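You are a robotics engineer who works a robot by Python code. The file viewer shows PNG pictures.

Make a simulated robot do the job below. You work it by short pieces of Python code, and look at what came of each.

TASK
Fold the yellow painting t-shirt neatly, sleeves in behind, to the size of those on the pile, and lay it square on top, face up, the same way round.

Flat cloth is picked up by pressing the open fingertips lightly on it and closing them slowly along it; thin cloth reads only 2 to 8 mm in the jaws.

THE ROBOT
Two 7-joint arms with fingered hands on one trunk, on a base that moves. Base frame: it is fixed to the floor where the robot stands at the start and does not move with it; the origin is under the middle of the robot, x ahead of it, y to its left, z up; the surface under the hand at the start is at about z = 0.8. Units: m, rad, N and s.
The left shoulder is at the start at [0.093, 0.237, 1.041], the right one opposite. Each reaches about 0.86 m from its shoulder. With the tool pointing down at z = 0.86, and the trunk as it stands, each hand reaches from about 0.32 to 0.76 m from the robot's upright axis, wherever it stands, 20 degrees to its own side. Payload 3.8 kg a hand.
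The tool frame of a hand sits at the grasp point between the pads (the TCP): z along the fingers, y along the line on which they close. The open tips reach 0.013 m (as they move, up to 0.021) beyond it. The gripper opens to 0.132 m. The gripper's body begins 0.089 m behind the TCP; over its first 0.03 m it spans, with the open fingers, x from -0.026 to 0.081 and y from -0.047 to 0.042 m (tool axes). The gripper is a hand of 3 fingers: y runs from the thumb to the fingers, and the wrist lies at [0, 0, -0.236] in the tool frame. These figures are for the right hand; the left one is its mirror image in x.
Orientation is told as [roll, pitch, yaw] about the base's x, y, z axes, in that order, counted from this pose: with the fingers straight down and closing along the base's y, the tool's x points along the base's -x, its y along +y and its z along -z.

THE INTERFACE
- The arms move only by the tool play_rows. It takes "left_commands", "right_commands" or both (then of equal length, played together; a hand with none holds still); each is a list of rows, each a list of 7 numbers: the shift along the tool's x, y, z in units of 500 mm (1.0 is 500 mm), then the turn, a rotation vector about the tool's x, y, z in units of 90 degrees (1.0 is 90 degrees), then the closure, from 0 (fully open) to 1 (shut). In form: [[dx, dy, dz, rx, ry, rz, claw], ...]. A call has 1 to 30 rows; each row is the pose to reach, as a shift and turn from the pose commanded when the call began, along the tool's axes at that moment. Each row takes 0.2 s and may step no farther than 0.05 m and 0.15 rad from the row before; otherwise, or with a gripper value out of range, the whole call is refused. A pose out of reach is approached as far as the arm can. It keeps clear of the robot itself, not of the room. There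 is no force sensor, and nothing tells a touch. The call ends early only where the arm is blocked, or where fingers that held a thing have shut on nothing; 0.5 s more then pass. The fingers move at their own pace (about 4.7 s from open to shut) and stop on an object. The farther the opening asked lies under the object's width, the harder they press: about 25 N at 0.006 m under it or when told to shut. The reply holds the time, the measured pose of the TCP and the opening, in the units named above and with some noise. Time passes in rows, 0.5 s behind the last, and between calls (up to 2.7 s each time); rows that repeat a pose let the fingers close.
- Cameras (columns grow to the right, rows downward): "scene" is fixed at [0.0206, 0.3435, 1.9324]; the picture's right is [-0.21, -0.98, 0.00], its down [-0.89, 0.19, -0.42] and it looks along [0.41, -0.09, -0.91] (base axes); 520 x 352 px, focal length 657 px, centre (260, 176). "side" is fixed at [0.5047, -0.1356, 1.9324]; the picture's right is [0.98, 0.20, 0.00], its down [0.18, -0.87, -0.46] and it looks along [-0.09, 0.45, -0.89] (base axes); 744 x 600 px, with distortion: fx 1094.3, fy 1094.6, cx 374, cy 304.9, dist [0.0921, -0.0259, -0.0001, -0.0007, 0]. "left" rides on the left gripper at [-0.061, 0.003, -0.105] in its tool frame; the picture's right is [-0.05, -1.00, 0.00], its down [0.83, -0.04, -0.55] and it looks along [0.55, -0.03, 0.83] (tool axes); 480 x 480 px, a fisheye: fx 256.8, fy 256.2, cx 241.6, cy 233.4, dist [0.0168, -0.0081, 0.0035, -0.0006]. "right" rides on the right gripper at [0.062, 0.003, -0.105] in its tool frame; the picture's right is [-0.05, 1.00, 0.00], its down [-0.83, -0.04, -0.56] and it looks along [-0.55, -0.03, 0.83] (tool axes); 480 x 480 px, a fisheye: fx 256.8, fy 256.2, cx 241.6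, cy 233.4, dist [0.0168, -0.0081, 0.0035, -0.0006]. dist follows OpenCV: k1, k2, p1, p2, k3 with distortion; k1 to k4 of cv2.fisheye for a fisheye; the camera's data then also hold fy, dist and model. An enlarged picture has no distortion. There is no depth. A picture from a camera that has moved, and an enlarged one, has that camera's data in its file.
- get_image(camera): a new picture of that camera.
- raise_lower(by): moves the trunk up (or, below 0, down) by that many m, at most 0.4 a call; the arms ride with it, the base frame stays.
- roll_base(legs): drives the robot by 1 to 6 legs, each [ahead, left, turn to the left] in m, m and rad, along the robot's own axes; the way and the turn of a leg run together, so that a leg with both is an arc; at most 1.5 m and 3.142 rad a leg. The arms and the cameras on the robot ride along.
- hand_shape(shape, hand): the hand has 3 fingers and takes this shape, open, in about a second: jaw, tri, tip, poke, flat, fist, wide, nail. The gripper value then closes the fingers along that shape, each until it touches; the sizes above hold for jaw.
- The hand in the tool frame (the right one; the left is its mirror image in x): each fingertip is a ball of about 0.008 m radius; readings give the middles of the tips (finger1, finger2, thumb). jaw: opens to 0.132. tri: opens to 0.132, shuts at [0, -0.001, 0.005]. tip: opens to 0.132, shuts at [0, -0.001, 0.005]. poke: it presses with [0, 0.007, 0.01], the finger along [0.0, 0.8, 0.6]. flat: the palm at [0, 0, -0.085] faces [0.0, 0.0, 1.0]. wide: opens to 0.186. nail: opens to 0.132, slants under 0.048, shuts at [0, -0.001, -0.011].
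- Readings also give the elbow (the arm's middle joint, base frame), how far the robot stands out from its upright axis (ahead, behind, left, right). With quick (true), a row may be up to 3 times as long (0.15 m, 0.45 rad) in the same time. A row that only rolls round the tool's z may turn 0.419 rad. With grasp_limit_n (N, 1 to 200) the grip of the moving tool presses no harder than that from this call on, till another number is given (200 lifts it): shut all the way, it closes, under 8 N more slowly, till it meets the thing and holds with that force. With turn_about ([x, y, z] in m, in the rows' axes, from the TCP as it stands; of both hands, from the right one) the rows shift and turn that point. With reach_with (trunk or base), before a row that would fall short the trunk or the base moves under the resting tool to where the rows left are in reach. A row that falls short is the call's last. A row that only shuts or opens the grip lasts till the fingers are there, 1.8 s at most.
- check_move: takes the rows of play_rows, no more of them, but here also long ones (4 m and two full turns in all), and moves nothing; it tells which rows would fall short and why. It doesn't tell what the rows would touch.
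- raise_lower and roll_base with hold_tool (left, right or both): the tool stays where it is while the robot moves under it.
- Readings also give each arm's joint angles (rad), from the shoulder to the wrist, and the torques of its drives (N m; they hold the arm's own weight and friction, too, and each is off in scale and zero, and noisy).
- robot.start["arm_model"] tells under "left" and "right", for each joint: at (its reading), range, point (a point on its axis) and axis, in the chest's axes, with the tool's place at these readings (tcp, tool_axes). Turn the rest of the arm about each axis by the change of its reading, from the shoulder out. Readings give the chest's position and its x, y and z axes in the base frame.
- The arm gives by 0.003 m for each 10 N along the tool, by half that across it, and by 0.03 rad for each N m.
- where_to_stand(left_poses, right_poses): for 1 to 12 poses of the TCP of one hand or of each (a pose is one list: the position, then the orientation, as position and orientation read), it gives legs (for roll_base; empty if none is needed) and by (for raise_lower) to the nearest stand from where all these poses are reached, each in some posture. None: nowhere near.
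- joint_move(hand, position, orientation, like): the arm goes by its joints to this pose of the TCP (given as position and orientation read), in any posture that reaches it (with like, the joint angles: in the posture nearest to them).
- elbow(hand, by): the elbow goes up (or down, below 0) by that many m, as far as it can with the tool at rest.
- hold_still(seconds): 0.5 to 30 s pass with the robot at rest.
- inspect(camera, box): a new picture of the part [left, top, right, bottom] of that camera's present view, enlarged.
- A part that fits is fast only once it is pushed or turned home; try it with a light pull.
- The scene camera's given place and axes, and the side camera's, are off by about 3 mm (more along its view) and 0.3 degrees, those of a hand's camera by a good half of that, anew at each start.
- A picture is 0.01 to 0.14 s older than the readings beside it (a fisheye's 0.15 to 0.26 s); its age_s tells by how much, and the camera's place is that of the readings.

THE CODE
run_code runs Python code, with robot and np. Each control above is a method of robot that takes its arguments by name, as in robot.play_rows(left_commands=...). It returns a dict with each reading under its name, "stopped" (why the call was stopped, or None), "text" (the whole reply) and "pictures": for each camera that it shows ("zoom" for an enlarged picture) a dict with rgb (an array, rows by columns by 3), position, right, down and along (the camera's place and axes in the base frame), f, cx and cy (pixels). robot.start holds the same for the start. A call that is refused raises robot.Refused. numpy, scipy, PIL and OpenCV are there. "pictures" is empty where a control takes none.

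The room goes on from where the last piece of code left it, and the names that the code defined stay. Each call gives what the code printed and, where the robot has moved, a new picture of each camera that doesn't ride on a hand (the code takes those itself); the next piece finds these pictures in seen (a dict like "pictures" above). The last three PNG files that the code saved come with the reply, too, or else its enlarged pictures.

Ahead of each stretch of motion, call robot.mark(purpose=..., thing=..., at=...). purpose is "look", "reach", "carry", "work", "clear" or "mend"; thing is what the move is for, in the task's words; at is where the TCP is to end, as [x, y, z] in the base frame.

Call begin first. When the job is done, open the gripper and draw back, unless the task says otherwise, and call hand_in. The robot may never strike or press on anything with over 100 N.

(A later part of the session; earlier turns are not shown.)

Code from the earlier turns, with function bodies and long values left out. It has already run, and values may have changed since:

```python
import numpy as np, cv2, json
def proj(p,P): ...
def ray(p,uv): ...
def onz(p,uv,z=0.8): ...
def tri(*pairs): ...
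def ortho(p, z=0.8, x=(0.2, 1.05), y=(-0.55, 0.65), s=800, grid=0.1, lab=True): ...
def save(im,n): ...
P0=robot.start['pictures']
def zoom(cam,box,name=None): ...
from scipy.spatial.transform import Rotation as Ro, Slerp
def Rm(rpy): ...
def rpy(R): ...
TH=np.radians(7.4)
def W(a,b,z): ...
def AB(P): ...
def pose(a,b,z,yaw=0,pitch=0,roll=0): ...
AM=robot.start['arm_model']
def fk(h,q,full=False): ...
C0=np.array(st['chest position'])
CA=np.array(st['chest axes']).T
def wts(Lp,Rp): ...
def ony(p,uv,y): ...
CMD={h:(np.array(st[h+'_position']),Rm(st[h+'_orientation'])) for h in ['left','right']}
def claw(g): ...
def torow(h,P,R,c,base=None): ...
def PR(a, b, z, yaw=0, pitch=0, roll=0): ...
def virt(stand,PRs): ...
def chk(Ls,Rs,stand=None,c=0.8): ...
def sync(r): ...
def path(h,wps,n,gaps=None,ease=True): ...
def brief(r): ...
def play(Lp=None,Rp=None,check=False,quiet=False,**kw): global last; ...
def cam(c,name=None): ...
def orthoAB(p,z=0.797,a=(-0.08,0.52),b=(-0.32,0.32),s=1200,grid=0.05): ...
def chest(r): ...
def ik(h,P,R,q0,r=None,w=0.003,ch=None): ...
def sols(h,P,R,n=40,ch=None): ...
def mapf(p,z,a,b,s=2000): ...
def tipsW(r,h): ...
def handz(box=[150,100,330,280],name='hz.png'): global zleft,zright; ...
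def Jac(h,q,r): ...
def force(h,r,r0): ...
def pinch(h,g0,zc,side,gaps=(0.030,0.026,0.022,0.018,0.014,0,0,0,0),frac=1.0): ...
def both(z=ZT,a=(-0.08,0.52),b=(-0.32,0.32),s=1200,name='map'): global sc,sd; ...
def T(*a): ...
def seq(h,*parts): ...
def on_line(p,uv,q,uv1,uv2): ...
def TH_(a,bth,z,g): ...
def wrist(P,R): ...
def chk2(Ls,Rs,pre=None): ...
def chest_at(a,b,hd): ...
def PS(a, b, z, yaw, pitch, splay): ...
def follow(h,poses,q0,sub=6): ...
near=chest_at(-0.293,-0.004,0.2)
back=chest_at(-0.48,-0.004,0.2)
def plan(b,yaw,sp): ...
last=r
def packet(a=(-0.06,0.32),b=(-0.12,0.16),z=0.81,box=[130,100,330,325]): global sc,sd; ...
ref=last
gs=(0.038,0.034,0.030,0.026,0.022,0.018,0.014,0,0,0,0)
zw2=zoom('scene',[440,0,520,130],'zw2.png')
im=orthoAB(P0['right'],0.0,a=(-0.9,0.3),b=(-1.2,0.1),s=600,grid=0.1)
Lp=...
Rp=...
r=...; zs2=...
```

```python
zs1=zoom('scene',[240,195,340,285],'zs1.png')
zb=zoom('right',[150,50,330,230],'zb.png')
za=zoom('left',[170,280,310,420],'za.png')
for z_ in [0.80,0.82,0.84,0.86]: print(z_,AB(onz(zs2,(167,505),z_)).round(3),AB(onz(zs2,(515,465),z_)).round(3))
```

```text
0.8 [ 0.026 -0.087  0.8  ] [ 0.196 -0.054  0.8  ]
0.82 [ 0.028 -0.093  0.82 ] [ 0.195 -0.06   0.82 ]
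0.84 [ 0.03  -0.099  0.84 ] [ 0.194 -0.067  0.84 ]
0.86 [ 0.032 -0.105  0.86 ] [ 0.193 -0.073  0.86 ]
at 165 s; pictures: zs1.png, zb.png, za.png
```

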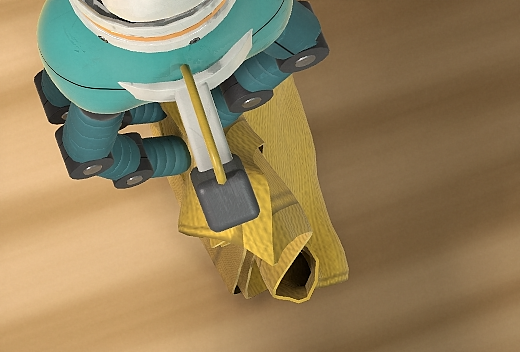

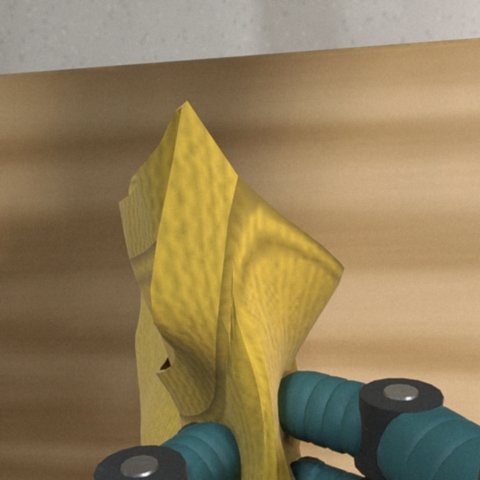

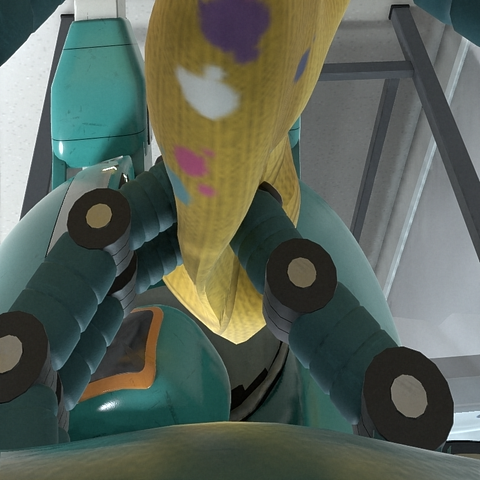

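```python
print('hem R',T((zs1,(347,277)),(zs2,(167,505))),T((zs1,(347,277)),(zs2,(160,450))))
zs2b=zoom('side',[270,455,370,535],'zs2b.png')
zs1b=zoom('scene',[268,222,328,282],'zs1b.png')
save(np.hstack([zoom('right',[160,120,260,220])['rgb'],zoom('left',[200,100,330,230])['rgb']]),'h.png')
```

```text
hem R (array([ 0.0203, -0.0863,  0.7852]), array([0.0057, 0.0057])) (array([ 0.0137, -0.0755,  0.8284]), array([0.0112, 0.0112]))
at 165 s; pictures: zs2b.png, zs1b.png, h.png
```

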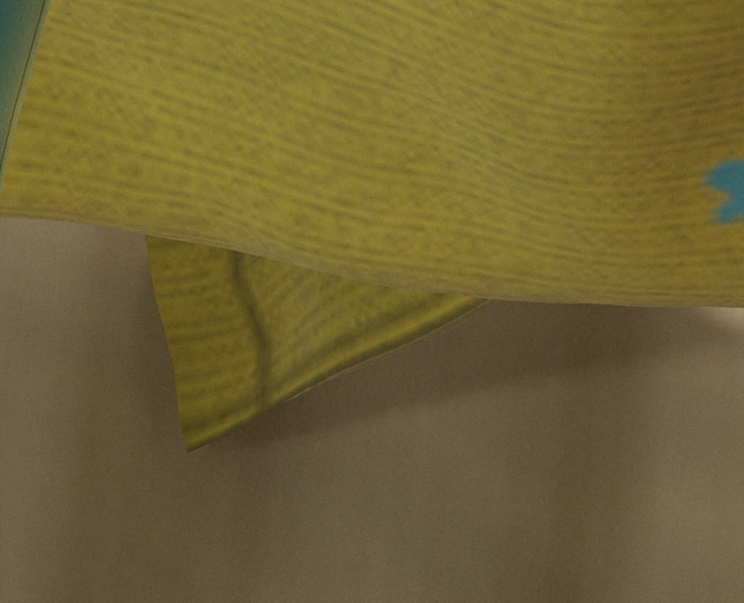

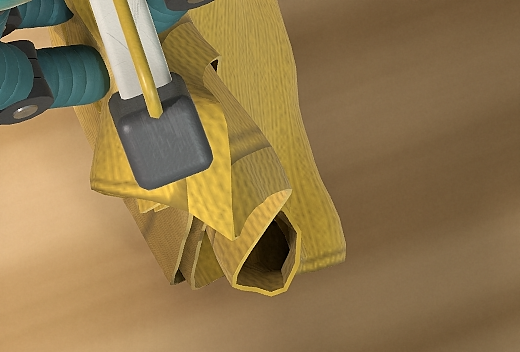

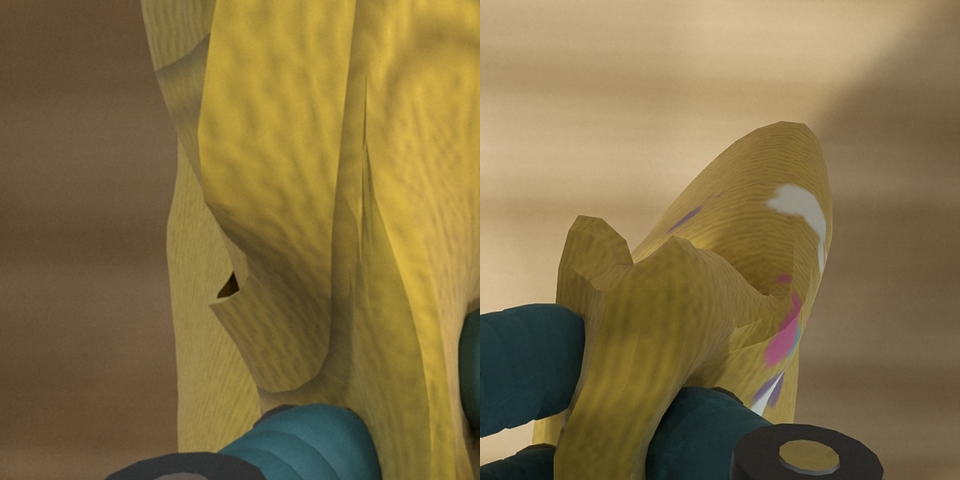

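```python
Lp=path('left',[PR(0.182,-0.045,0.972,0,0,-8),PR(0.194,-0.042,0.942,0,0,-8),PR(0.198,-0.012,0.900,0,0,-7)],11)
Rp=path('right',[PR(0.056,-0.041,0.976,0,0,-8),PR(0.068,-0.038,0.946,0,0,-8),PR(0.072,-0.008,0.904,0,0,-7)],11)
r=play(Lp,Rp,check=True)
if 'every row' in r['text']:
    robot.mark(purpose='mend',thing='folded yellow t-shirt: lay it back to regrip the lower half',at=list(Lp[-1][0]))
    r=play(Lp,Rp)
    save(np.hstack([cam('left')['rgb'],cam('right')['rgb']]),'h.png')
    zs1=zoom('scene',[215,190,345,295],'zs1.png')
    zs2=zoom('side',[240,330,520,560],'zs2.png')
```

```text
every row is in reach

left ab [ 0.1973 -0.0119  0.9011] err mm [-0.7  0.1  1.1] rot err [-0.003  0.002 -0.   ] gap 0.0151 tips [[-0.0123, 0.0131, 0.0034], [0.0125, 0.0116, 0.0027], [0.0, -0.0099, 0.0015]]
   q [2.189, 0.579, -1.304, 1.002, -1.388, 1.583, -0.658] tau [20.18, 6.99, 7.44, -1.1, -0.21, -0.11, -0.03] elbow [-0.006  0.233  1.1  ]
right ab [ 0.0715 -0.0079  0.9048] err mm [-0.5  0.1  0.8] rot err [ 0.001 -0.004  0.004] gap 0.0148 tips [[0.0122, 0.0116, 0.0037], [-0.0124, 0.0131, 0.0038], [-0.0004, -0.0106, 0.0004]]
   q [2.299, 0.689, -1.424, 1.569, 1.815, -1.662, -0.201] tau [10.45, 4.24, 4.8, -3.2, -0.03, -0.09, 0.1] elbow [-0.016 -0.265  1.14 ]
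t 168.1 stopped None chest [-0.0546, 0.2134, 1.0431]
at 168 s; pictures: scene, side, h.png, zs1.png, zs2.png
```

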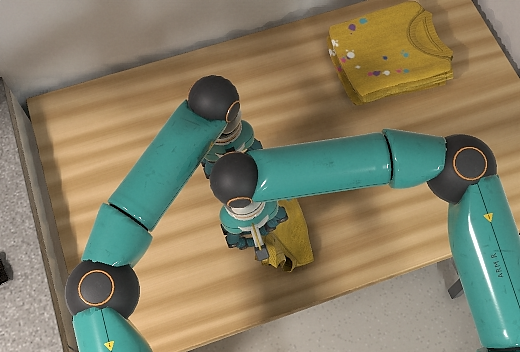

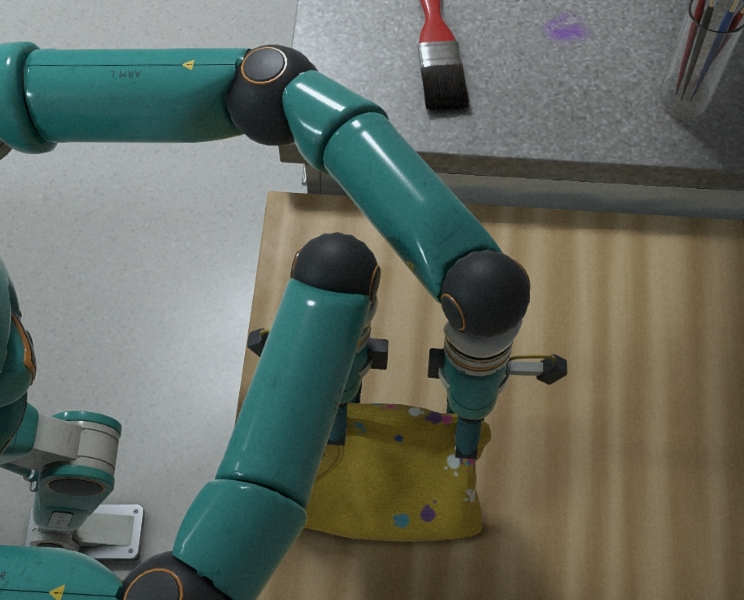

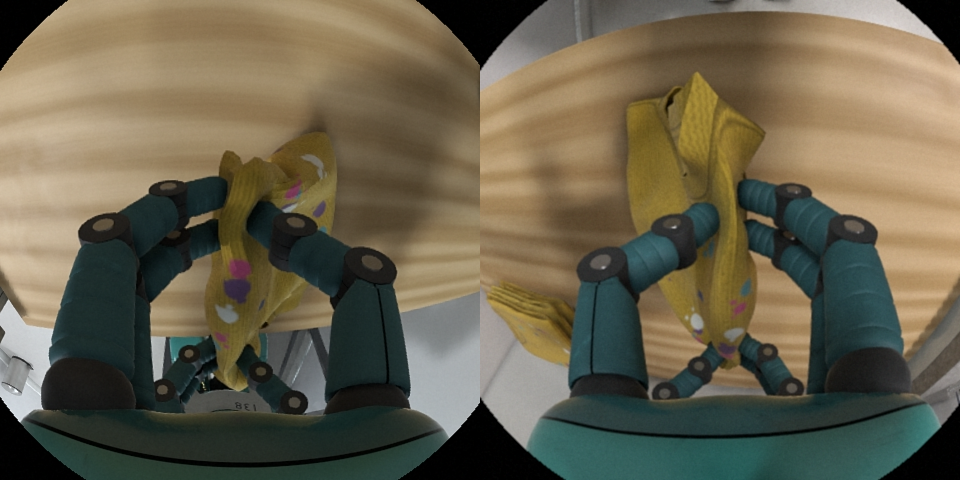

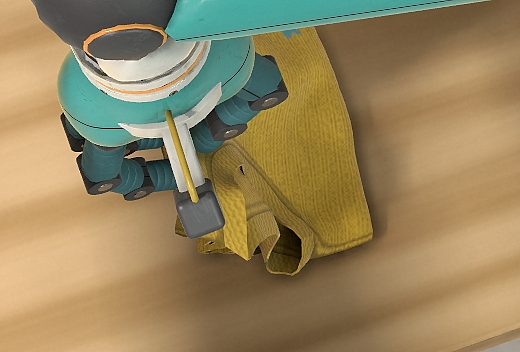

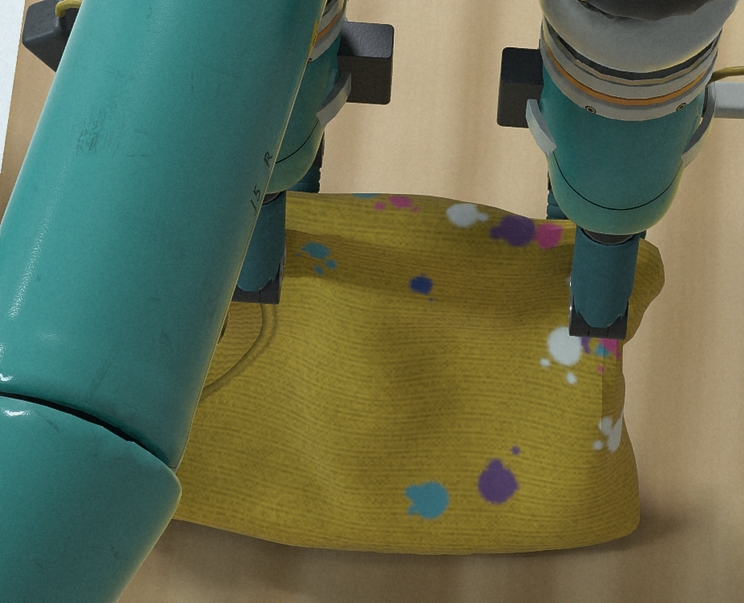

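```python
sc=zoom('scene',[130,100,330,325],'sc.png');sd=zoom('side',[150,150,520,520],'sd.png')
pl=cam('left');pr=cam('right');save(np.hstack([pl['rgb'],pr['rgb']]),'h.png')
```

```text
at 168 s; pictures: sc.png, sd.png, h.png
```

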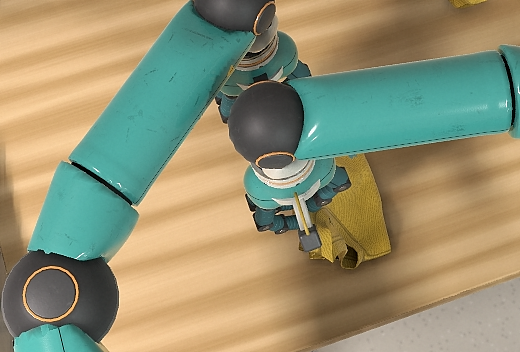

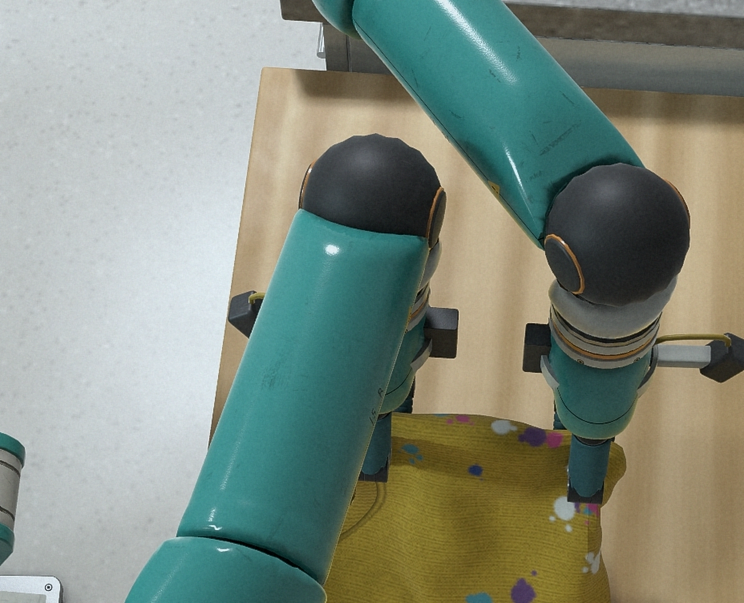

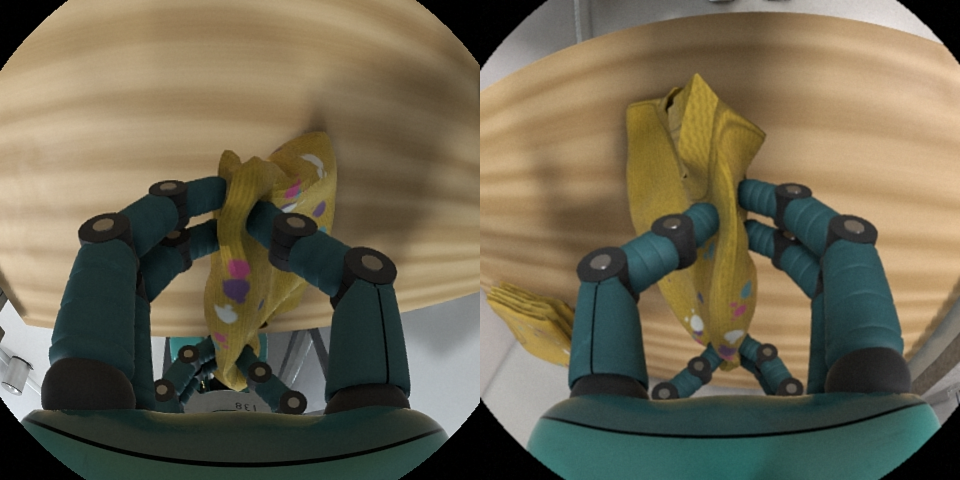

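```python
zl=zoom('left',[190,100,370,280],'a.png');zr=zoom('right',[120,50,320,250],'b.png');z3=zoom('scene',[230,180,310,290],'c.png')
```

```text
at 168 s; pictures: a.png, b.png, c.png
```

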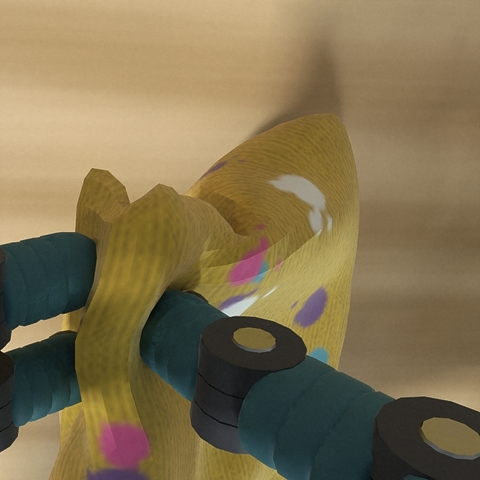

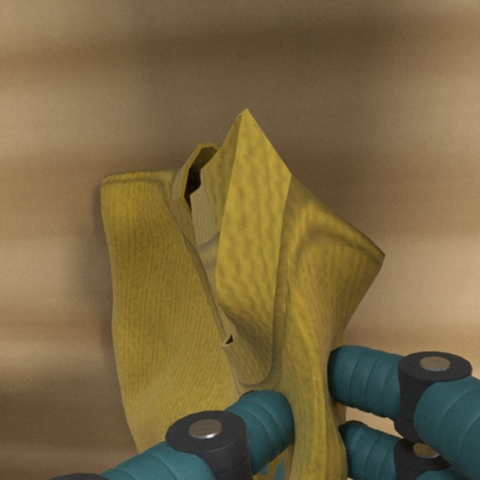

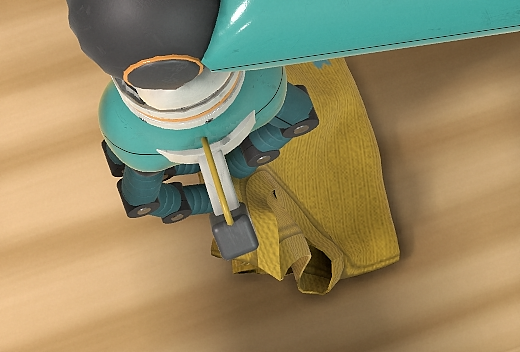

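```python
robot.mark(purpose='mend',thing='yellow painting t-shirt',at=W(0.198,0.036,0.828).tolist())
Lp=path('left',[PR(0.198,0.036,0.828,0,0,-7)],10)
Rp=path('right',[PR(0.072,0.040,0.832,0,0,-7)],10)
r=play(Lp,Rp)
pl=cam('left');pr=cam('right');save(np.hstack([pl['rgb'],pr['rgb']]),'h.png')
z3=zoom('scene',[200,150,320,300],'c.png');zr=zoom('right',[90,50,350,310],'b.png')
```

```text
left ab [0.1973 0.0357 0.8288] err mm [-0.7 -0.3  0.8] rot err [-0.002  0.002  0.002] gap 0.0151 tips [[-0.0123, 0.0131, 0.0034], [0.0125, 0.0116, 0.0027], [0.0, -0.0099, 0.0015]]
   q [2.059, 0.703, -1.353, 1.166, -1.426, 1.461, -0.663] tau [19.73, 6.84, 8.44, -0.93, -0.22, -0.09, 0.02] elbow [-0.009  0.281  1.065]
right ab [0.0714 0.0396 0.8324] err mm [-0.6 -0.4  0.4] rot err [ 0.001 -0.004  0.004] gap 0.0148 tips [[0.0122, 0.0116, 0.0037], [-0.0124, 0.0131, 0.0038], [-0.0004, -0.0106, 0.0004]]
   q [2.222, 0.522, -1.487, 1.464, 1.728, -1.562, -0.166] tau [10.83, 4.73, 4.87, -2.6, 0.08, -0.1, 0.04] elbow [-0.007 -0.219  1.1  ]
t 171.0 stopped None chest [-0.0544, 0.2135, 1.0422]
at 172 s; pictures: scene, side, h.png, c.png, b.png
```

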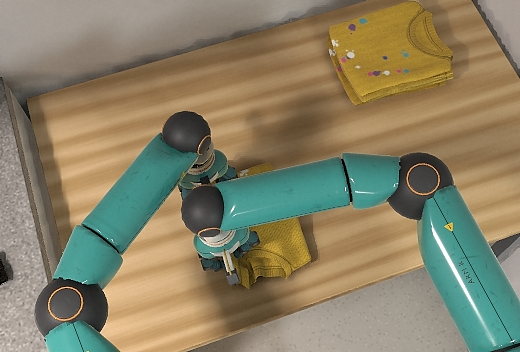

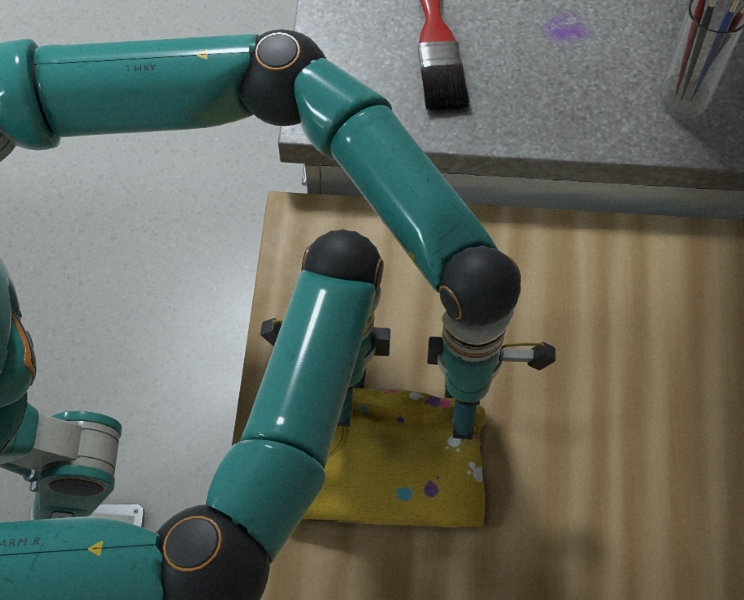

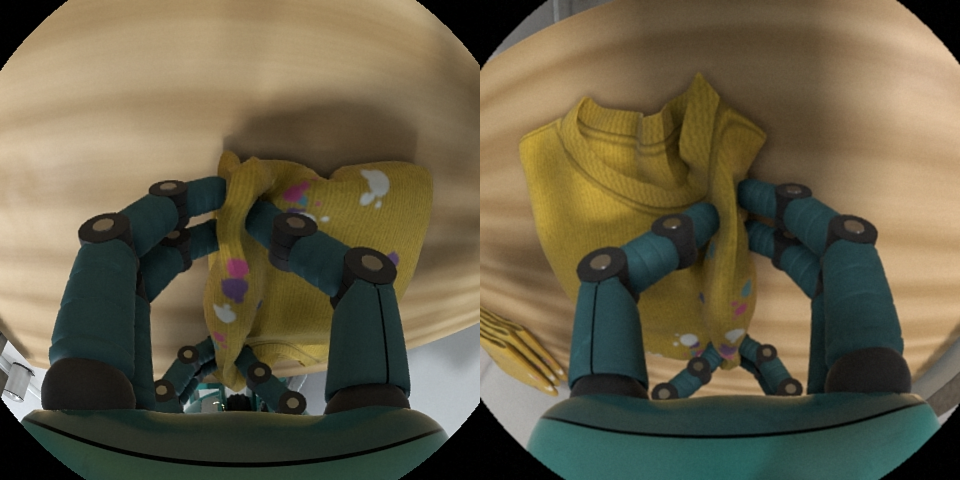

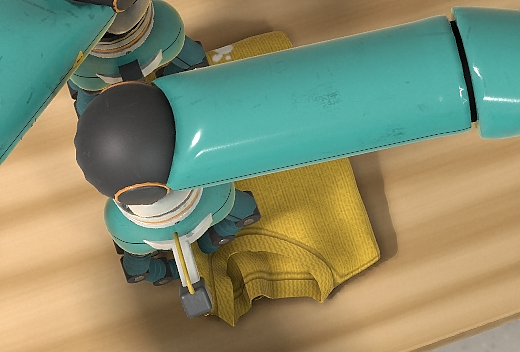

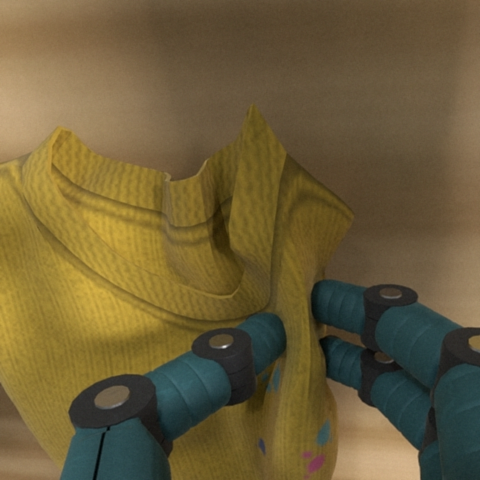

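```python
def rotabout(P,R,c,deg,dz=0):
    Rz=Ro.from_euler('z',deg,degrees=True).as_matrix();C=W(c[0],c[1],0)
    return C+Rz@(P-C)+np.array([0,0,dz]),Rz@R
cc=(0.085,0.035)
L0=CMD['left'];R0_=CMD['right']
Ls=[rotabout(*L0,cc,d) for d in (25,50,75,100)];Rs=[rotabout(*R0_,cc,d) for d in (25,50,75,100)]
print([AB(p[0]).round(3) for p in Ls],[AB(p[0]).round(3) for p in Rs])
# then to the fold
Ls+=[PR(0.10,0.17,0.88,60),PR(0.17,0.175,0.87,10),PR(0.17,0.175,0.82,10),PR(0.17,0.175,1.06,10)]
Rs+=[PR(0.07,0.03,0.88,60),PR(0.045,0.153,0.87,10),PR(0.045,0.153,0.82,10),PR(0.045,0.153,1.06,10)]
r=chk2(Ls,Rs)
def stand(a,b,hd):
    # transform for virt: poses seen from the new stand, mapped onto the present stand
    x0,y0,h0=last['robot x, y, heading'];P1=W(a,b,0);h1=TH+np.radians(hd)
    Rz=Ro.from_euler('z',h0-h1).as_matrix()
    return lambda P,R:(np.array([x0,y0,0])+Rz@(P-P1),Rz@R)
for st,rl in [((-0.26,-0.12,-15),-25),((-0.26,-0.12,-30),-25),((-0.26,-0.12,-35),-35),((-0.28,-0.15,-35),-25),((-0.26,-0.08,-35),-35)]:
    print('stand',st,rl)
    ch=chest_at(*st)
    follow('left',[(PR(0.425,-0.49,1.07,0,0,rl),ch),(PR(0.425,-0.29,0.89,0,0,-40),ch)],last['left_joint angles'])
    follow('right',[(PR(0.30,-0.49,1.07,0,0,rl),ch),(PR(0.30,-0.29,0.89,0,0,-40),ch)],last['right_joint angles'])
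```

```text
[array([0.187, 0.084, 0.828]), array([0.157, 0.122, 0.828]), array([0.113, 0.144, 0.828]), array([0.064, 0.146, 0.828])] [array([0.071, 0.034, 0.832]), array([0.073, 0.028, 0.832]), array([0.077, 0.024, 0.832]), array([0.082, 0.021, 0.832])]
every row is in reach

stand (-0.26, -0.12, -15) -25
left [ 0.425 -0.49   1.07 ] e 0.0980 [ 2.47  0.18 -1.43  0.19 -1.07  1.33 -0.71] el [ 0.12 -0.12  1.15]
left [ 0.425 -0.29   0.89 ] e 0.0351 [ 2.13  0.35 -1.36  0.03 -0.87  1.42 -1.23] el [ 0.18 -0.06  1.06]
right [ 0.3  -0.49  1.07] e 0.0000 [ 2.53  0.8  -1.61  0.96  1.6  -1.95 -1.25] el [ 0.03 -0.49  1.21]
right [ 0.3  -0.29  0.89] e 0.0000 [ 2.35  0.26 -1.71  0.96  1.54 -1.91 -0.75] el [ 0.09 -0.34  1.12]
stand (-0.26, -0.12, -30) -25
left [ 0.425 -0.49   1.07 ] e 0.0492 [ 2.43  0.44 -1.39  0.19 -1.17  1.47 -0.7 ] el [ 0.17 -0.17  1.16]
left [ 0.425 -0.29   0.89 ] e 0.0825 [ 2.06  0.65 -1.23  0.03 -0.99  1.55 -1.26] el [ 0.24 -0.09  1.07]
right [ 0.3  -0.49  1.07] e 0.0116 [ 2.56  0.18 -1.62  0.19  1.56 -1.86 -1.66] el [ 0.01 -0.38  1.17]
right [ 0.3  -0.29  0.89] e 0.0121 [ 2.39 -0.31 -1.71  0.19  1.45 -1.81 -1.2 ] el [ 0.01 -0.25  1.06]
stand (-0.26, -0.12, -35) -35
left [ 0.425 -0.49   1.07 ] e 0.0114 [ 2.38  0.56 -1.25  0.19 -1.21  1.44 -0.75] el [ 0.19 -0.17  1.16]
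left [ 0.425 -0.29   0.89 ] e 0.0965 [ 2.03  0.76 -1.11  0.03 -1.1   1.6  -1.28] el [ 0.25 -0.1   1.07]
right [ 0.3  -0.49  1.07] e 0.0218 [ 2.57  0.05 -1.66  0.19  1.47 -1.81 -1.65] el [-0.01 -0.36  1.16]
right [ 0.3  -0.29  0.89] e 0.0269 [ 2.41 -0.38 -1.64  0.19  1.38 -1.78 -1.21] el [-0.01 -0.25  1.06]
stand (-0.28, -0.15, -35) -25
left [ 0.425 -0.49   1.07 ] e 0.0311 [ 2.4   0.58 -1.36  0.19 -1.22  1.55 -0.75] el [ 0.17 -0.2   1.17]
left [ 0.425 -0.29   0.89 ] e 0.0879 [ 2.    0.82 -1.16  0.03 -1.02  1.62 -1.33] el [ 0.24 -0.11  1.07]
right [ 0.3  -0.49  1.07] e 0.0422 [ 2.59  0.06 -1.59  0.19  1.58 -1.8  -1.61] el [-0.03 -0.39  1.17]
right [ 0.3  -0.29  0.89] e 0.0503 [ 2.43 -0.4  -1.61  0.2   1.37 -1.76 -1.18] el [-0.04 -0.27  1.07]
stand (-0.26, -0.08, -35) -35
left [ 0.425 -0.49   1.07 ] e 0.0304 [ 2.38  0.51 -1.33  0.19 -1.14  1.36 -0.71] el [ 0.18 -0.15  1.16]
left [ 0.425 -0.29   0.89 ] e 0.0857 [ 2.05  0.69 -1.21  0.03 -1.01  1.53 -1.22] el [ 0.24 -0.09  1.07]
right [ 0.3  -0.49  1.07] e 0.0223 [ 2.55  0.1  -1.67  0.19  1.45 -1.77 -1.7 ] el [-0.01 -0.34  1.16]
right [ 0.3  -0.29  0.89] e 0.0169 [ 2.38 -0.32 -1.66  0.19  1.37 -1.76 -1.26] el [-0.01 -0.23  1.06]
at 175 s; pictures: scene, side
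```

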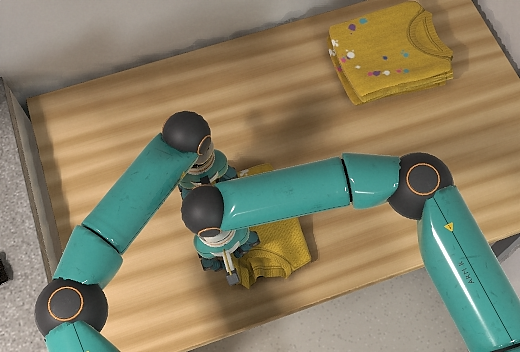

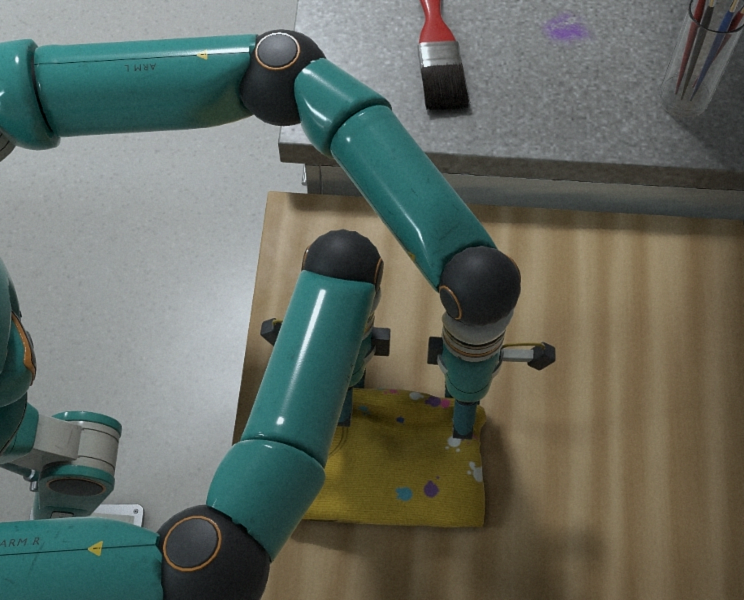

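```python
sd=cam('side');z=zoom('side',[0,220,300,600],'a.png')
for uv in [(120,440),(35,370),(145,515)]:
    print(uv,[AB(onz(sd,uv,z_)).round(3) for z_ in (0.2,0.4,0.6,0.8,1.0)])
zl=zoom('left',[140,280,340,480],'b.png')
print(robot.start['stands out'],robot.start['chest position'],C0,CA)
```

```text
(120, 440) [array([-0.337,  0.196,  0.2  ]), array([-0.282,  0.125,  0.4  ]), array([-0.227,  0.053,  0.6  ]), array([-0.173, -0.018,  0.8  ]), array([-0.118, -0.09 ,  1.   ])]
(35, 370) [array([-0.504,  0.312,  0.2  ]), array([-0.43 ,  0.227,  0.4  ]), array([-0.357,  0.142,  0.6  ]), array([-0.283,  0.057,  0.8  ]), array([-0.209, -0.027,  1.   ])]
(145, 515) [array([-0.272,  0.072,  0.2  ]), array([-0.225,  0.015,  0.4  ]), array([-0.178, -0.042,  0.6  ]), array([-0.131, -0.099,  0.8  ]), array([-0.084, -0.156,  1.   ])]
[0.48, 0.28, 0.58, 0.31] [0.0477, 0.0001, 1.0435] [4.7700e-02 1.0000e-04 1.0435e+00] [[ 0.8702  0.      0.4927]
 [ 0.      1.      0.    ]
 [-0.4927  0.      0.8702]]
at 178 s; pictures: a.png, b.png
```

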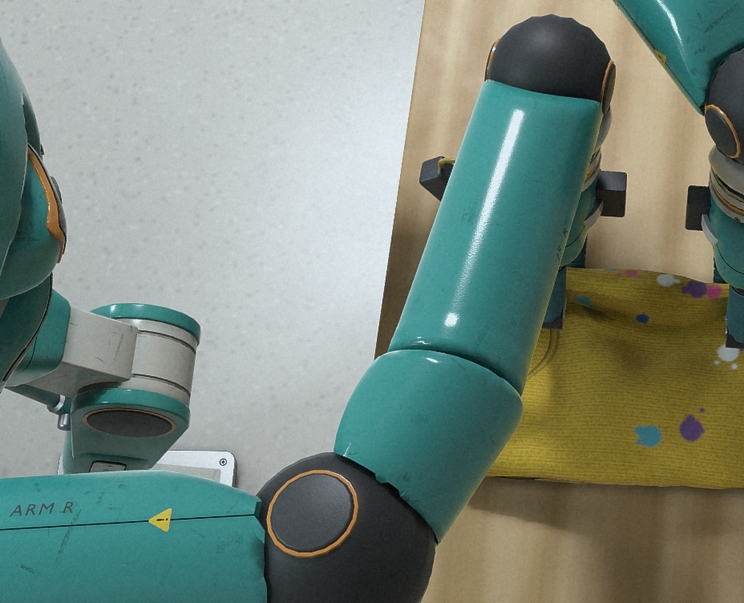

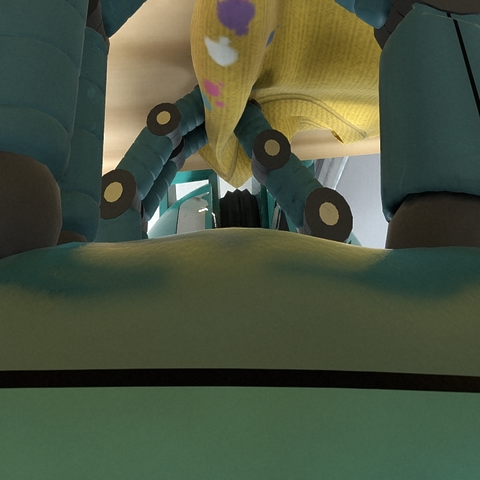

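```python
print('near',AB(near[0]).round(3),'back',AB(back[0]).round(3))
for uv in [(198,365),(145,365),(165,305),(135,422),(237,455),(68,215)]:
    print(uv,[AB(onz(z,uv,z_)).round(3) for z_ in (0.2,0.4,0.5,0.6,0.7,0.8,1.0)])
s0=robot.start['pictures'];print(s0.keys())
save(s0['side']['rgb'],'a.png');save(np.hstack([s0['left']['rgb'],s0['right']['rgb']]),'b.png') if 'left' in s0 else None
print(robot.start['text'][:3000])
```

```text
near [-0.245 -0.004  1.044] back [-0.432 -0.004  1.044]
(198, 365) [array([-0.333,  0.179,  0.2  ]), array([-0.279,  0.109,  0.4  ]), array([-0.252,  0.075,  0.5  ]), array([-0.225,  0.04 ,  0.6  ]), array([-0.198,  0.005,  0.7  ]), array([-0.171, -0.029,  0.8  ]), array([-0.117, -0.099,  1.   ])]
(145, 365) [array([-0.389,  0.175,  0.2  ]), array([-0.328,  0.106,  0.4  ]), array([-0.298,  0.071,  0.5  ]), array([-0.267,  0.037,  0.6  ]), array([-0.237,  0.002,  0.7  ]), array([-0.207, -0.032,  0.8  ]), array([-0.146, -0.101,  1.   ])]
(165, 305) [array([-0.381,  0.243,  0.2  ]), array([-0.321,  0.166,  0.4  ]), array([-0.291,  0.128,  0.5  ]), array([-0.261,  0.089,  0.6  ]), array([-0.232,  0.051,  0.7  ]), array([-0.202,  0.012,  0.8  ]), array([-0.142, -0.064,  1.   ])]
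(135, 422) [array([-0.387,  0.112,  0.2  ]), array([-0.326,  0.051,  0.4  ]), array([-0.296,  0.02 ,  0.5  ]), array([-0.266, -0.011,  0.6  ]), array([-0.236, -0.042,  0.7  ]), array([-0.206, -0.073,  0.8  ]), array([-0.145, -0.135,  1.   ])]
(237, 455) [array([-0.276,  0.086,  0.2  ]), array([-0.228,  0.027,  0.4  ]), array([-0.204, -0.002,  0.5  ]), array([-0.181, -0.032,  0.6  ]), array([-0.157, -0.061,  0.7  ]), array([-0.133, -0.09 ,  0.8  ]), array([-0.086, -0.149,  1.   ])]
(68, 215) [array([-0.507,  0.339,  0.2  ]), array([-0.432,  0.251,  0.4  ]), array([-0.395,  0.207,  0.5  ]), array([-0.358,  0.163,  0.6  ]), array([-0.321,  0.119,  0.7  ]), array([-0.284,  0.075,  0.8  ]), array([-0.21 , -0.013,  1.   ])]
dict_keys(['scene', 'right', 'left', 'side'])
time: 0.0
left_position: [0.2989, 0.4519, 1.0481]
left_orientation: [0.0, -0.005, 0.002]
left_finger_gap: 0.1319
left_shape: jaw
left_fingertips: [[-0.0125, 0.0736, 0.0055], [0.0119, 0.0744, 0.005], [-0.0003, -0.0755, 0.0041]]
left_joint angles: [1.567, 2.419, -0.714, 2.004, -0.892, 1.765, -1.312]
left_joint torques: [1.32, 8.63, 6.96, -2.82, -0.12, 0.08, 0.01]
left_elbow: [0.0133, 0.503, 1.207]
right_position: [0.4348, 0.0646, 1.0023]
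right_orientation: [0.005, -0.004, 0.002]
right_finger_gap: 0.1319
right_shape: jaw
right_fingertips: [[0.012, 0.0743, 0.0045], [-0.0126, 0.074, 0.0057], [-0.0002, -0.0751, 0.0041]]
right_joint angles: [2.457, 0.614, -1.286, 1.543, 1.974, -1.695, -0.061]
right_joint torques: [9.92, 5.39, 4.69, -4.43, -0.1, 0.03, 0.05]
right_elbow: [0.3889, -0.2279, 1.1891]
trunk travel left (down, up): [-0.344, 0.137]
robot x, y, heading: [0.0011, 0.0011, -0.001]
stands out: [0.48, 0.28, 0.58, 0.31]
chest position: [0.0477, 0.0001, 1.0435]
chest axes: [[0.8702, 0.0, -0.4927], [0.0, 1.0, 0.0], [0.4927, 0.0, 0.8702]]
at 178 s; pictures: a.png, b.png
```

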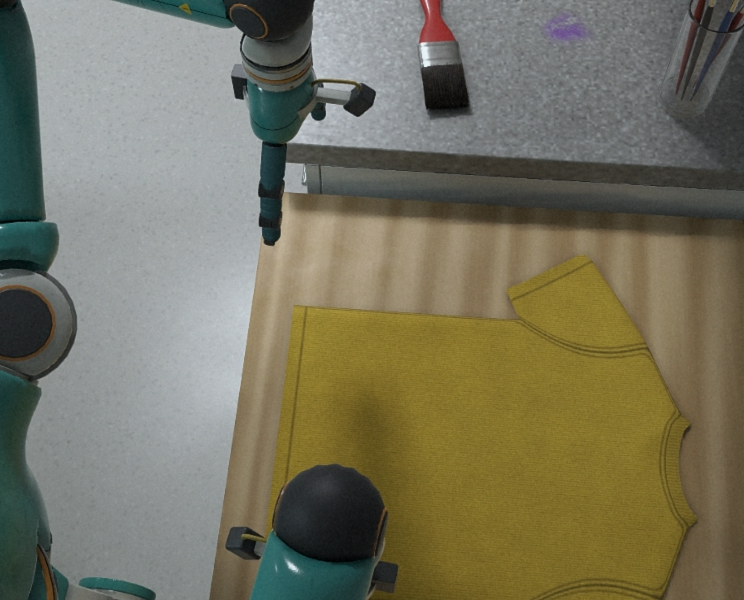

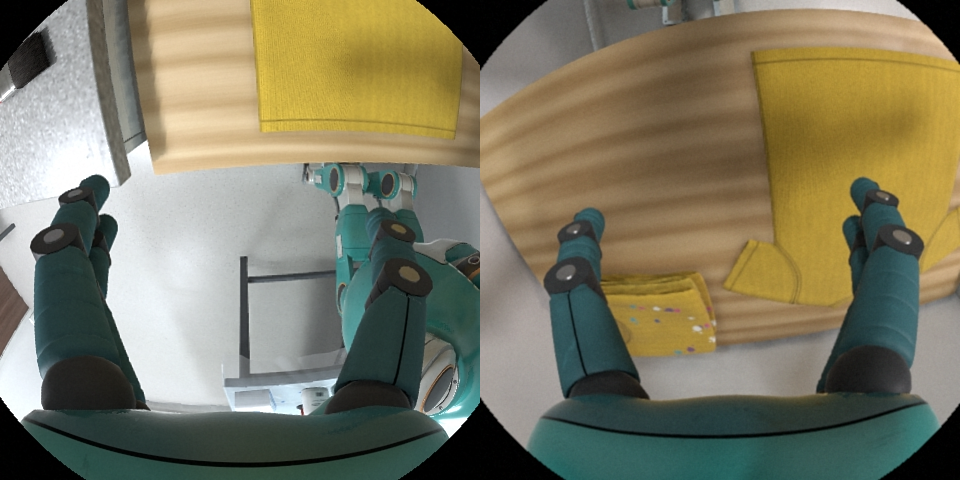

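```python
qL=np.array(last['left_joint angles']);qR=np.array(last['right_joint angles'])
def SH(h,ch):
    return ch[0]+ch[1]@np.array(AM[h]['point'][1])
res=[]
for a_ in (-0.23,-0.21):
  for b_ in (-0.14,-0.17,-0.20,-0.23):
    for hd in (-15,-20,-25,-30):
        ch=chest_at(a_,b_,hd);d=[]
        for h,aa,rls in (('left',0.422,(-40,-40)),('right',0.302,(-25,-35))):
            for (bb,zz),rl in zip(((-0.485,1.06),(-0.285,0.885)),rls):
                d.append(np.linalg.norm(wrist(*PR(aa,bb,zz,0,0,rl))-SH(h,ch)))
        res.append((max(d),a_,b_,hd,np.round(d,3)))
res.sort(key=lambda x:x[0])
for x in res[:12]:print(x)
for st in [(-0.22,-0.18,-25),(-0.21,-0.18,-22)]:
    ch=chest_at(*st);print(st)
    follow('left',[(PR(0.422,-0.285,1.06,0,0,-30),ch),(PR(0.422,-0.485,1.06,0,0,-40),ch),(PR(0.422,-0.285,0.885,0,0,-40),ch)],qL)
    follow('right',[(PR(0.302,-0.285,1.06,0,0,-15),ch),(PR(0.302,-0.485,1.06,0,0,-25),ch),(PR(0.302,-0.285,0.885,0,0,-35),ch)],qR)
```

```text
(np.float64(0.5965330163129839), -0.21, -0.17, -25, array([0.597, 0.47 , 0.569, 0.591]))
(np.float64(0.5970914726311235), -0.21, -0.14, -30, array([0.593, 0.46 , 0.588, 0.597]))
(np.float64(0.6006240594904564), -0.21, -0.2, -20, array([0.601, 0.481, 0.552, 0.587]))
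(np.float64(0.6027060530482853), -0.21, -0.23, -20, array([0.585, 0.474, 0.556, 0.603]))
(np.float64(0.6055212072014516), -0.21, -0.2, -25, array([0.58 , 0.462, 0.572, 0.606]))
(np.float64(0.6057378051193186), -0.21, -0.23, -15, array([0.606, 0.494, 0.536, 0.584]))
(np.float64(0.6096733951884703), -0.21, -0.17, -30, array([0.576, 0.451, 0.589, 0.61 ]))
(np.float64(0.6116984392990173), -0.23, -0.17, -25, array([0.612, 0.489, 0.588, 0.609]))
(np.float64(0.6140798819561445), -0.21, -0.14, -25, array([0.614, 0.48 , 0.568, 0.578]))
(np.float64(0.6154718129399888), -0.23, -0.14, -30, array([0.608, 0.479, 0.607, 0.615]))
(np.float64(0.6162087815306038), -0.23, -0.2, -20, array([0.616, 0.5  , 0.57 , 0.604]))
(np.float64(0.6173437947707384), -0.21, -0.17, -20, array([0.617, 0.49 , 0.549, 0.572]))
(-0.22, -0.18, -25)
left [ 0.422 -0.285  1.06 ] e 0.0000 [ 2.18  1.22 -1.11  1.31 -1.17  1.51 -0.45] el [0.27 0.06 1.14]
left [ 0.422 -0.485  1.06 ] e 0.0000 [ 2.26  0.72 -1.13  0.83 -1.24  1.3  -0.48] el [ 0.26 -0.1   1.14]
left [ 0.422 -0.285  0.885] e 0.0000 [ 1.73  1.34 -1.09  1.6  -1.18  0.98 -0.57] el [0.26 0.12 1.06]
right [ 0.302 -0.285  1.06 ] e 0.0000 [ 2.66  0.04 -1.42  0.44  1.77 -1.99 -1.07] el [ 0.05 -0.36  1.19]
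right [ 0.302 -0.485  1.06 ] e 0.0000 [ 2.56  0.52 -1.53  0.94  1.65 -1.96 -1.14] el [ 0.04 -0.51  1.21]
right [ 0.302 -0.285  0.885] e 0.0000 [ 2.42 -0.1  -1.63  0.67  1.58 -1.89 -0.82] el [ 0.08 -0.34  1.1 ]
(-0.21, -0.18, -22)
left [ 0.422 -0.285  1.06 ] e 0.0000 [ 2.2   1.14 -1.11  1.29 -1.17  1.5  -0.44] el [0.27 0.06 1.14]
left [ 0.422 -0.485  1.06 ] e 0.0000 [ 2.28  0.63 -1.13  0.78 -1.24  1.3  -0.5 ] el [ 0.26 -0.1   1.14]
left [ 0.422 -0.285  0.885] e 0.0000 [ 1.76  1.26 -1.09  1.59 -1.21  1.   -0.54] el [0.27 0.12 1.05]
right [ 0.302 -0.285  1.06 ] e 0.0000 [ 2.62  0.23 -1.39  0.75  1.81 -1.99 -0.87] el [ 0.08 -0.4   1.2 ]
right [ 0.302 -0.485  1.06 ] e 0.0000 [ 2.54  0.65 -1.51  1.11  1.66 -1.99 -1.04] el [ 0.05 -0.54  1.21]
right [ 0.302 -0.285  0.885] e 0.0000 [ 2.4   0.04 -1.61  0.9   1.6  -1.91 -0.68] el [ 0.1  -0.37  1.11]
at 178 s; pictures: none, as the robot has not moved
```

```python
cc=(0.09,0.035)
L0=CMD['left'];R0_=CMD['right']
def arc(d0,d1,n):
    t=np.arange(1,n+1)/n;t=0.5*t+0.5*(0.5-0.5*np.cos(np.pi*t))
    ds=d0+(d1-d0)*t
    return [(*rotabout(*L0,cc,d),1.0) for d in ds],[(*rotabout(*R0_,cc,d),1.0) for d in ds]
Lp,Rp=arc(0,45,10)
robot.mark(purpose='work',thing='yellow painting t-shirt',at=rotabout(*L0,cc,100)[0].tolist())
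r=play(Lp,Rp)
pl=cam('left');pr=cam('right');save(np.hstack([pl['rgb'],pr['rgb']]),'h.png')
```

```text
left ab [0.1651 0.1119 0.8289] err mm [-0.6 -0.2  0.9] rot err [ 0.    -0.003 -0.004] gap 0.0146 tips [[-0.0123, 0.0121, 0.0043], [0.0125, 0.0116, 0.0027], [-0.0006, -0.0094, 0.001]]
   q [2.018, 0.991, -1.377, 1.566, -1.503, 1.389, 0.234] tau [17.49, 7.25, 9.28, -1.56, -0.49, 0.18, 0.0] elbow [-0.037  0.37   1.079]
right ab [0.073  0.0256 0.8327] err mm [-0.7 -0.2  0.7] rot err [ 0.005 -0.002  0.001] gap 0.0131 tips [[0.0116, 0.0113, 0.0036], [-0.0121, 0.0121, 0.0048], [-0.0002, -0.0101, 0.0015]]
   q [2.183, 0.602, -1.452, 1.609, 1.621, -1.531, -0.876] tau [10.24, 4.32, 4.69, -2.81, 0.15, -0.5, -0.04] elbow [-0.005 -0.247  1.097]
t 180.3 stopped None chest [-0.0547, 0.2134, 1.0436]
at 180 s; pictures: scene, side, h.png
```

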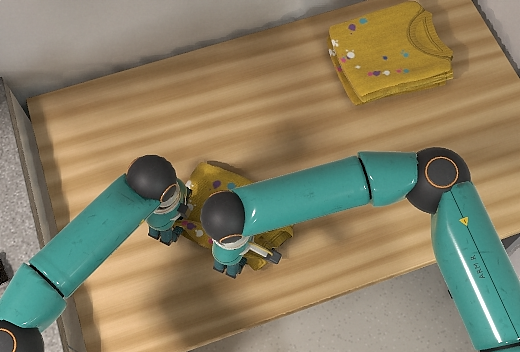

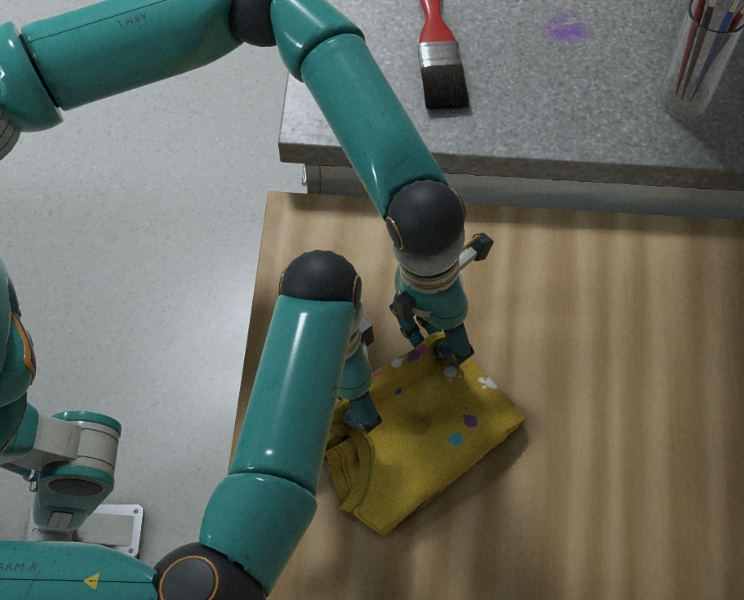

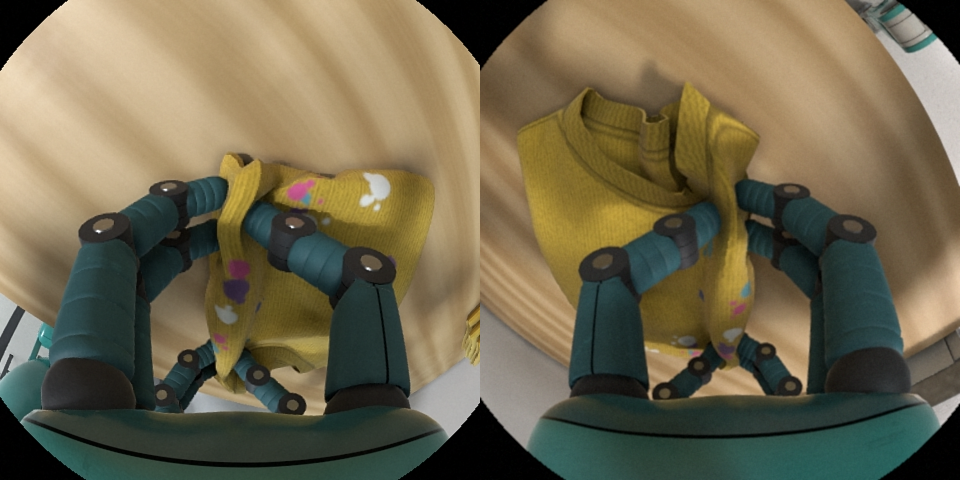

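```python
Lp,Rp=arc(45,100,11)
r=play(Lp,Rp)
pl=cam('left');pr=cam('right');save(np.hstack([pl['rgb'],pr['rgb']]),'h.png')
packet(a=(-0.06,0.28),b=(-0.12,0.22),box=[110,110,300,320])
```

```text
left ab [0.0705 0.1409 0.8288] err mm [ 0.3 -0.3  0.8] rot err [-0.002 -0.    -0.003] gap 0.013 tips [[-0.0121, 0.0108, 0.0035], [0.0126, 0.0117, 0.0039], [-0.0006, -0.0094, 0.001]]
   q [2.044, 1.161, -1.415, 2.018, -1.58, 1.435, 1.489] tau [14.85, 5.8, 8.23, -1.23, -0.11, 0.41, 0.03] elbow [-0.065  0.414  1.097]
right ab [0.088  0.0167 0.8327] err mm [-0.2  0.3  0.7] rot err [-0.002 -0.003 -0.002] gap 0.0124 tips [[0.0117, 0.0095, 0.0027], [-0.0121, 0.0121, 0.0048], [-0.0003, -0.0091, 0.0014]]
   q [2.147, 0.693, -1.424, 1.674, 1.576, -1.447, -1.857] tau [10.38, 5.5, 4.91, -3.21, -0.41, -0.37, -0.08] elbow [-0.007 -0.278  1.091]
t 185.9 stopped None chest [-0.0543, 0.2133, 1.0426]
at 186 s; pictures: scene, side, h.png, m.png
```

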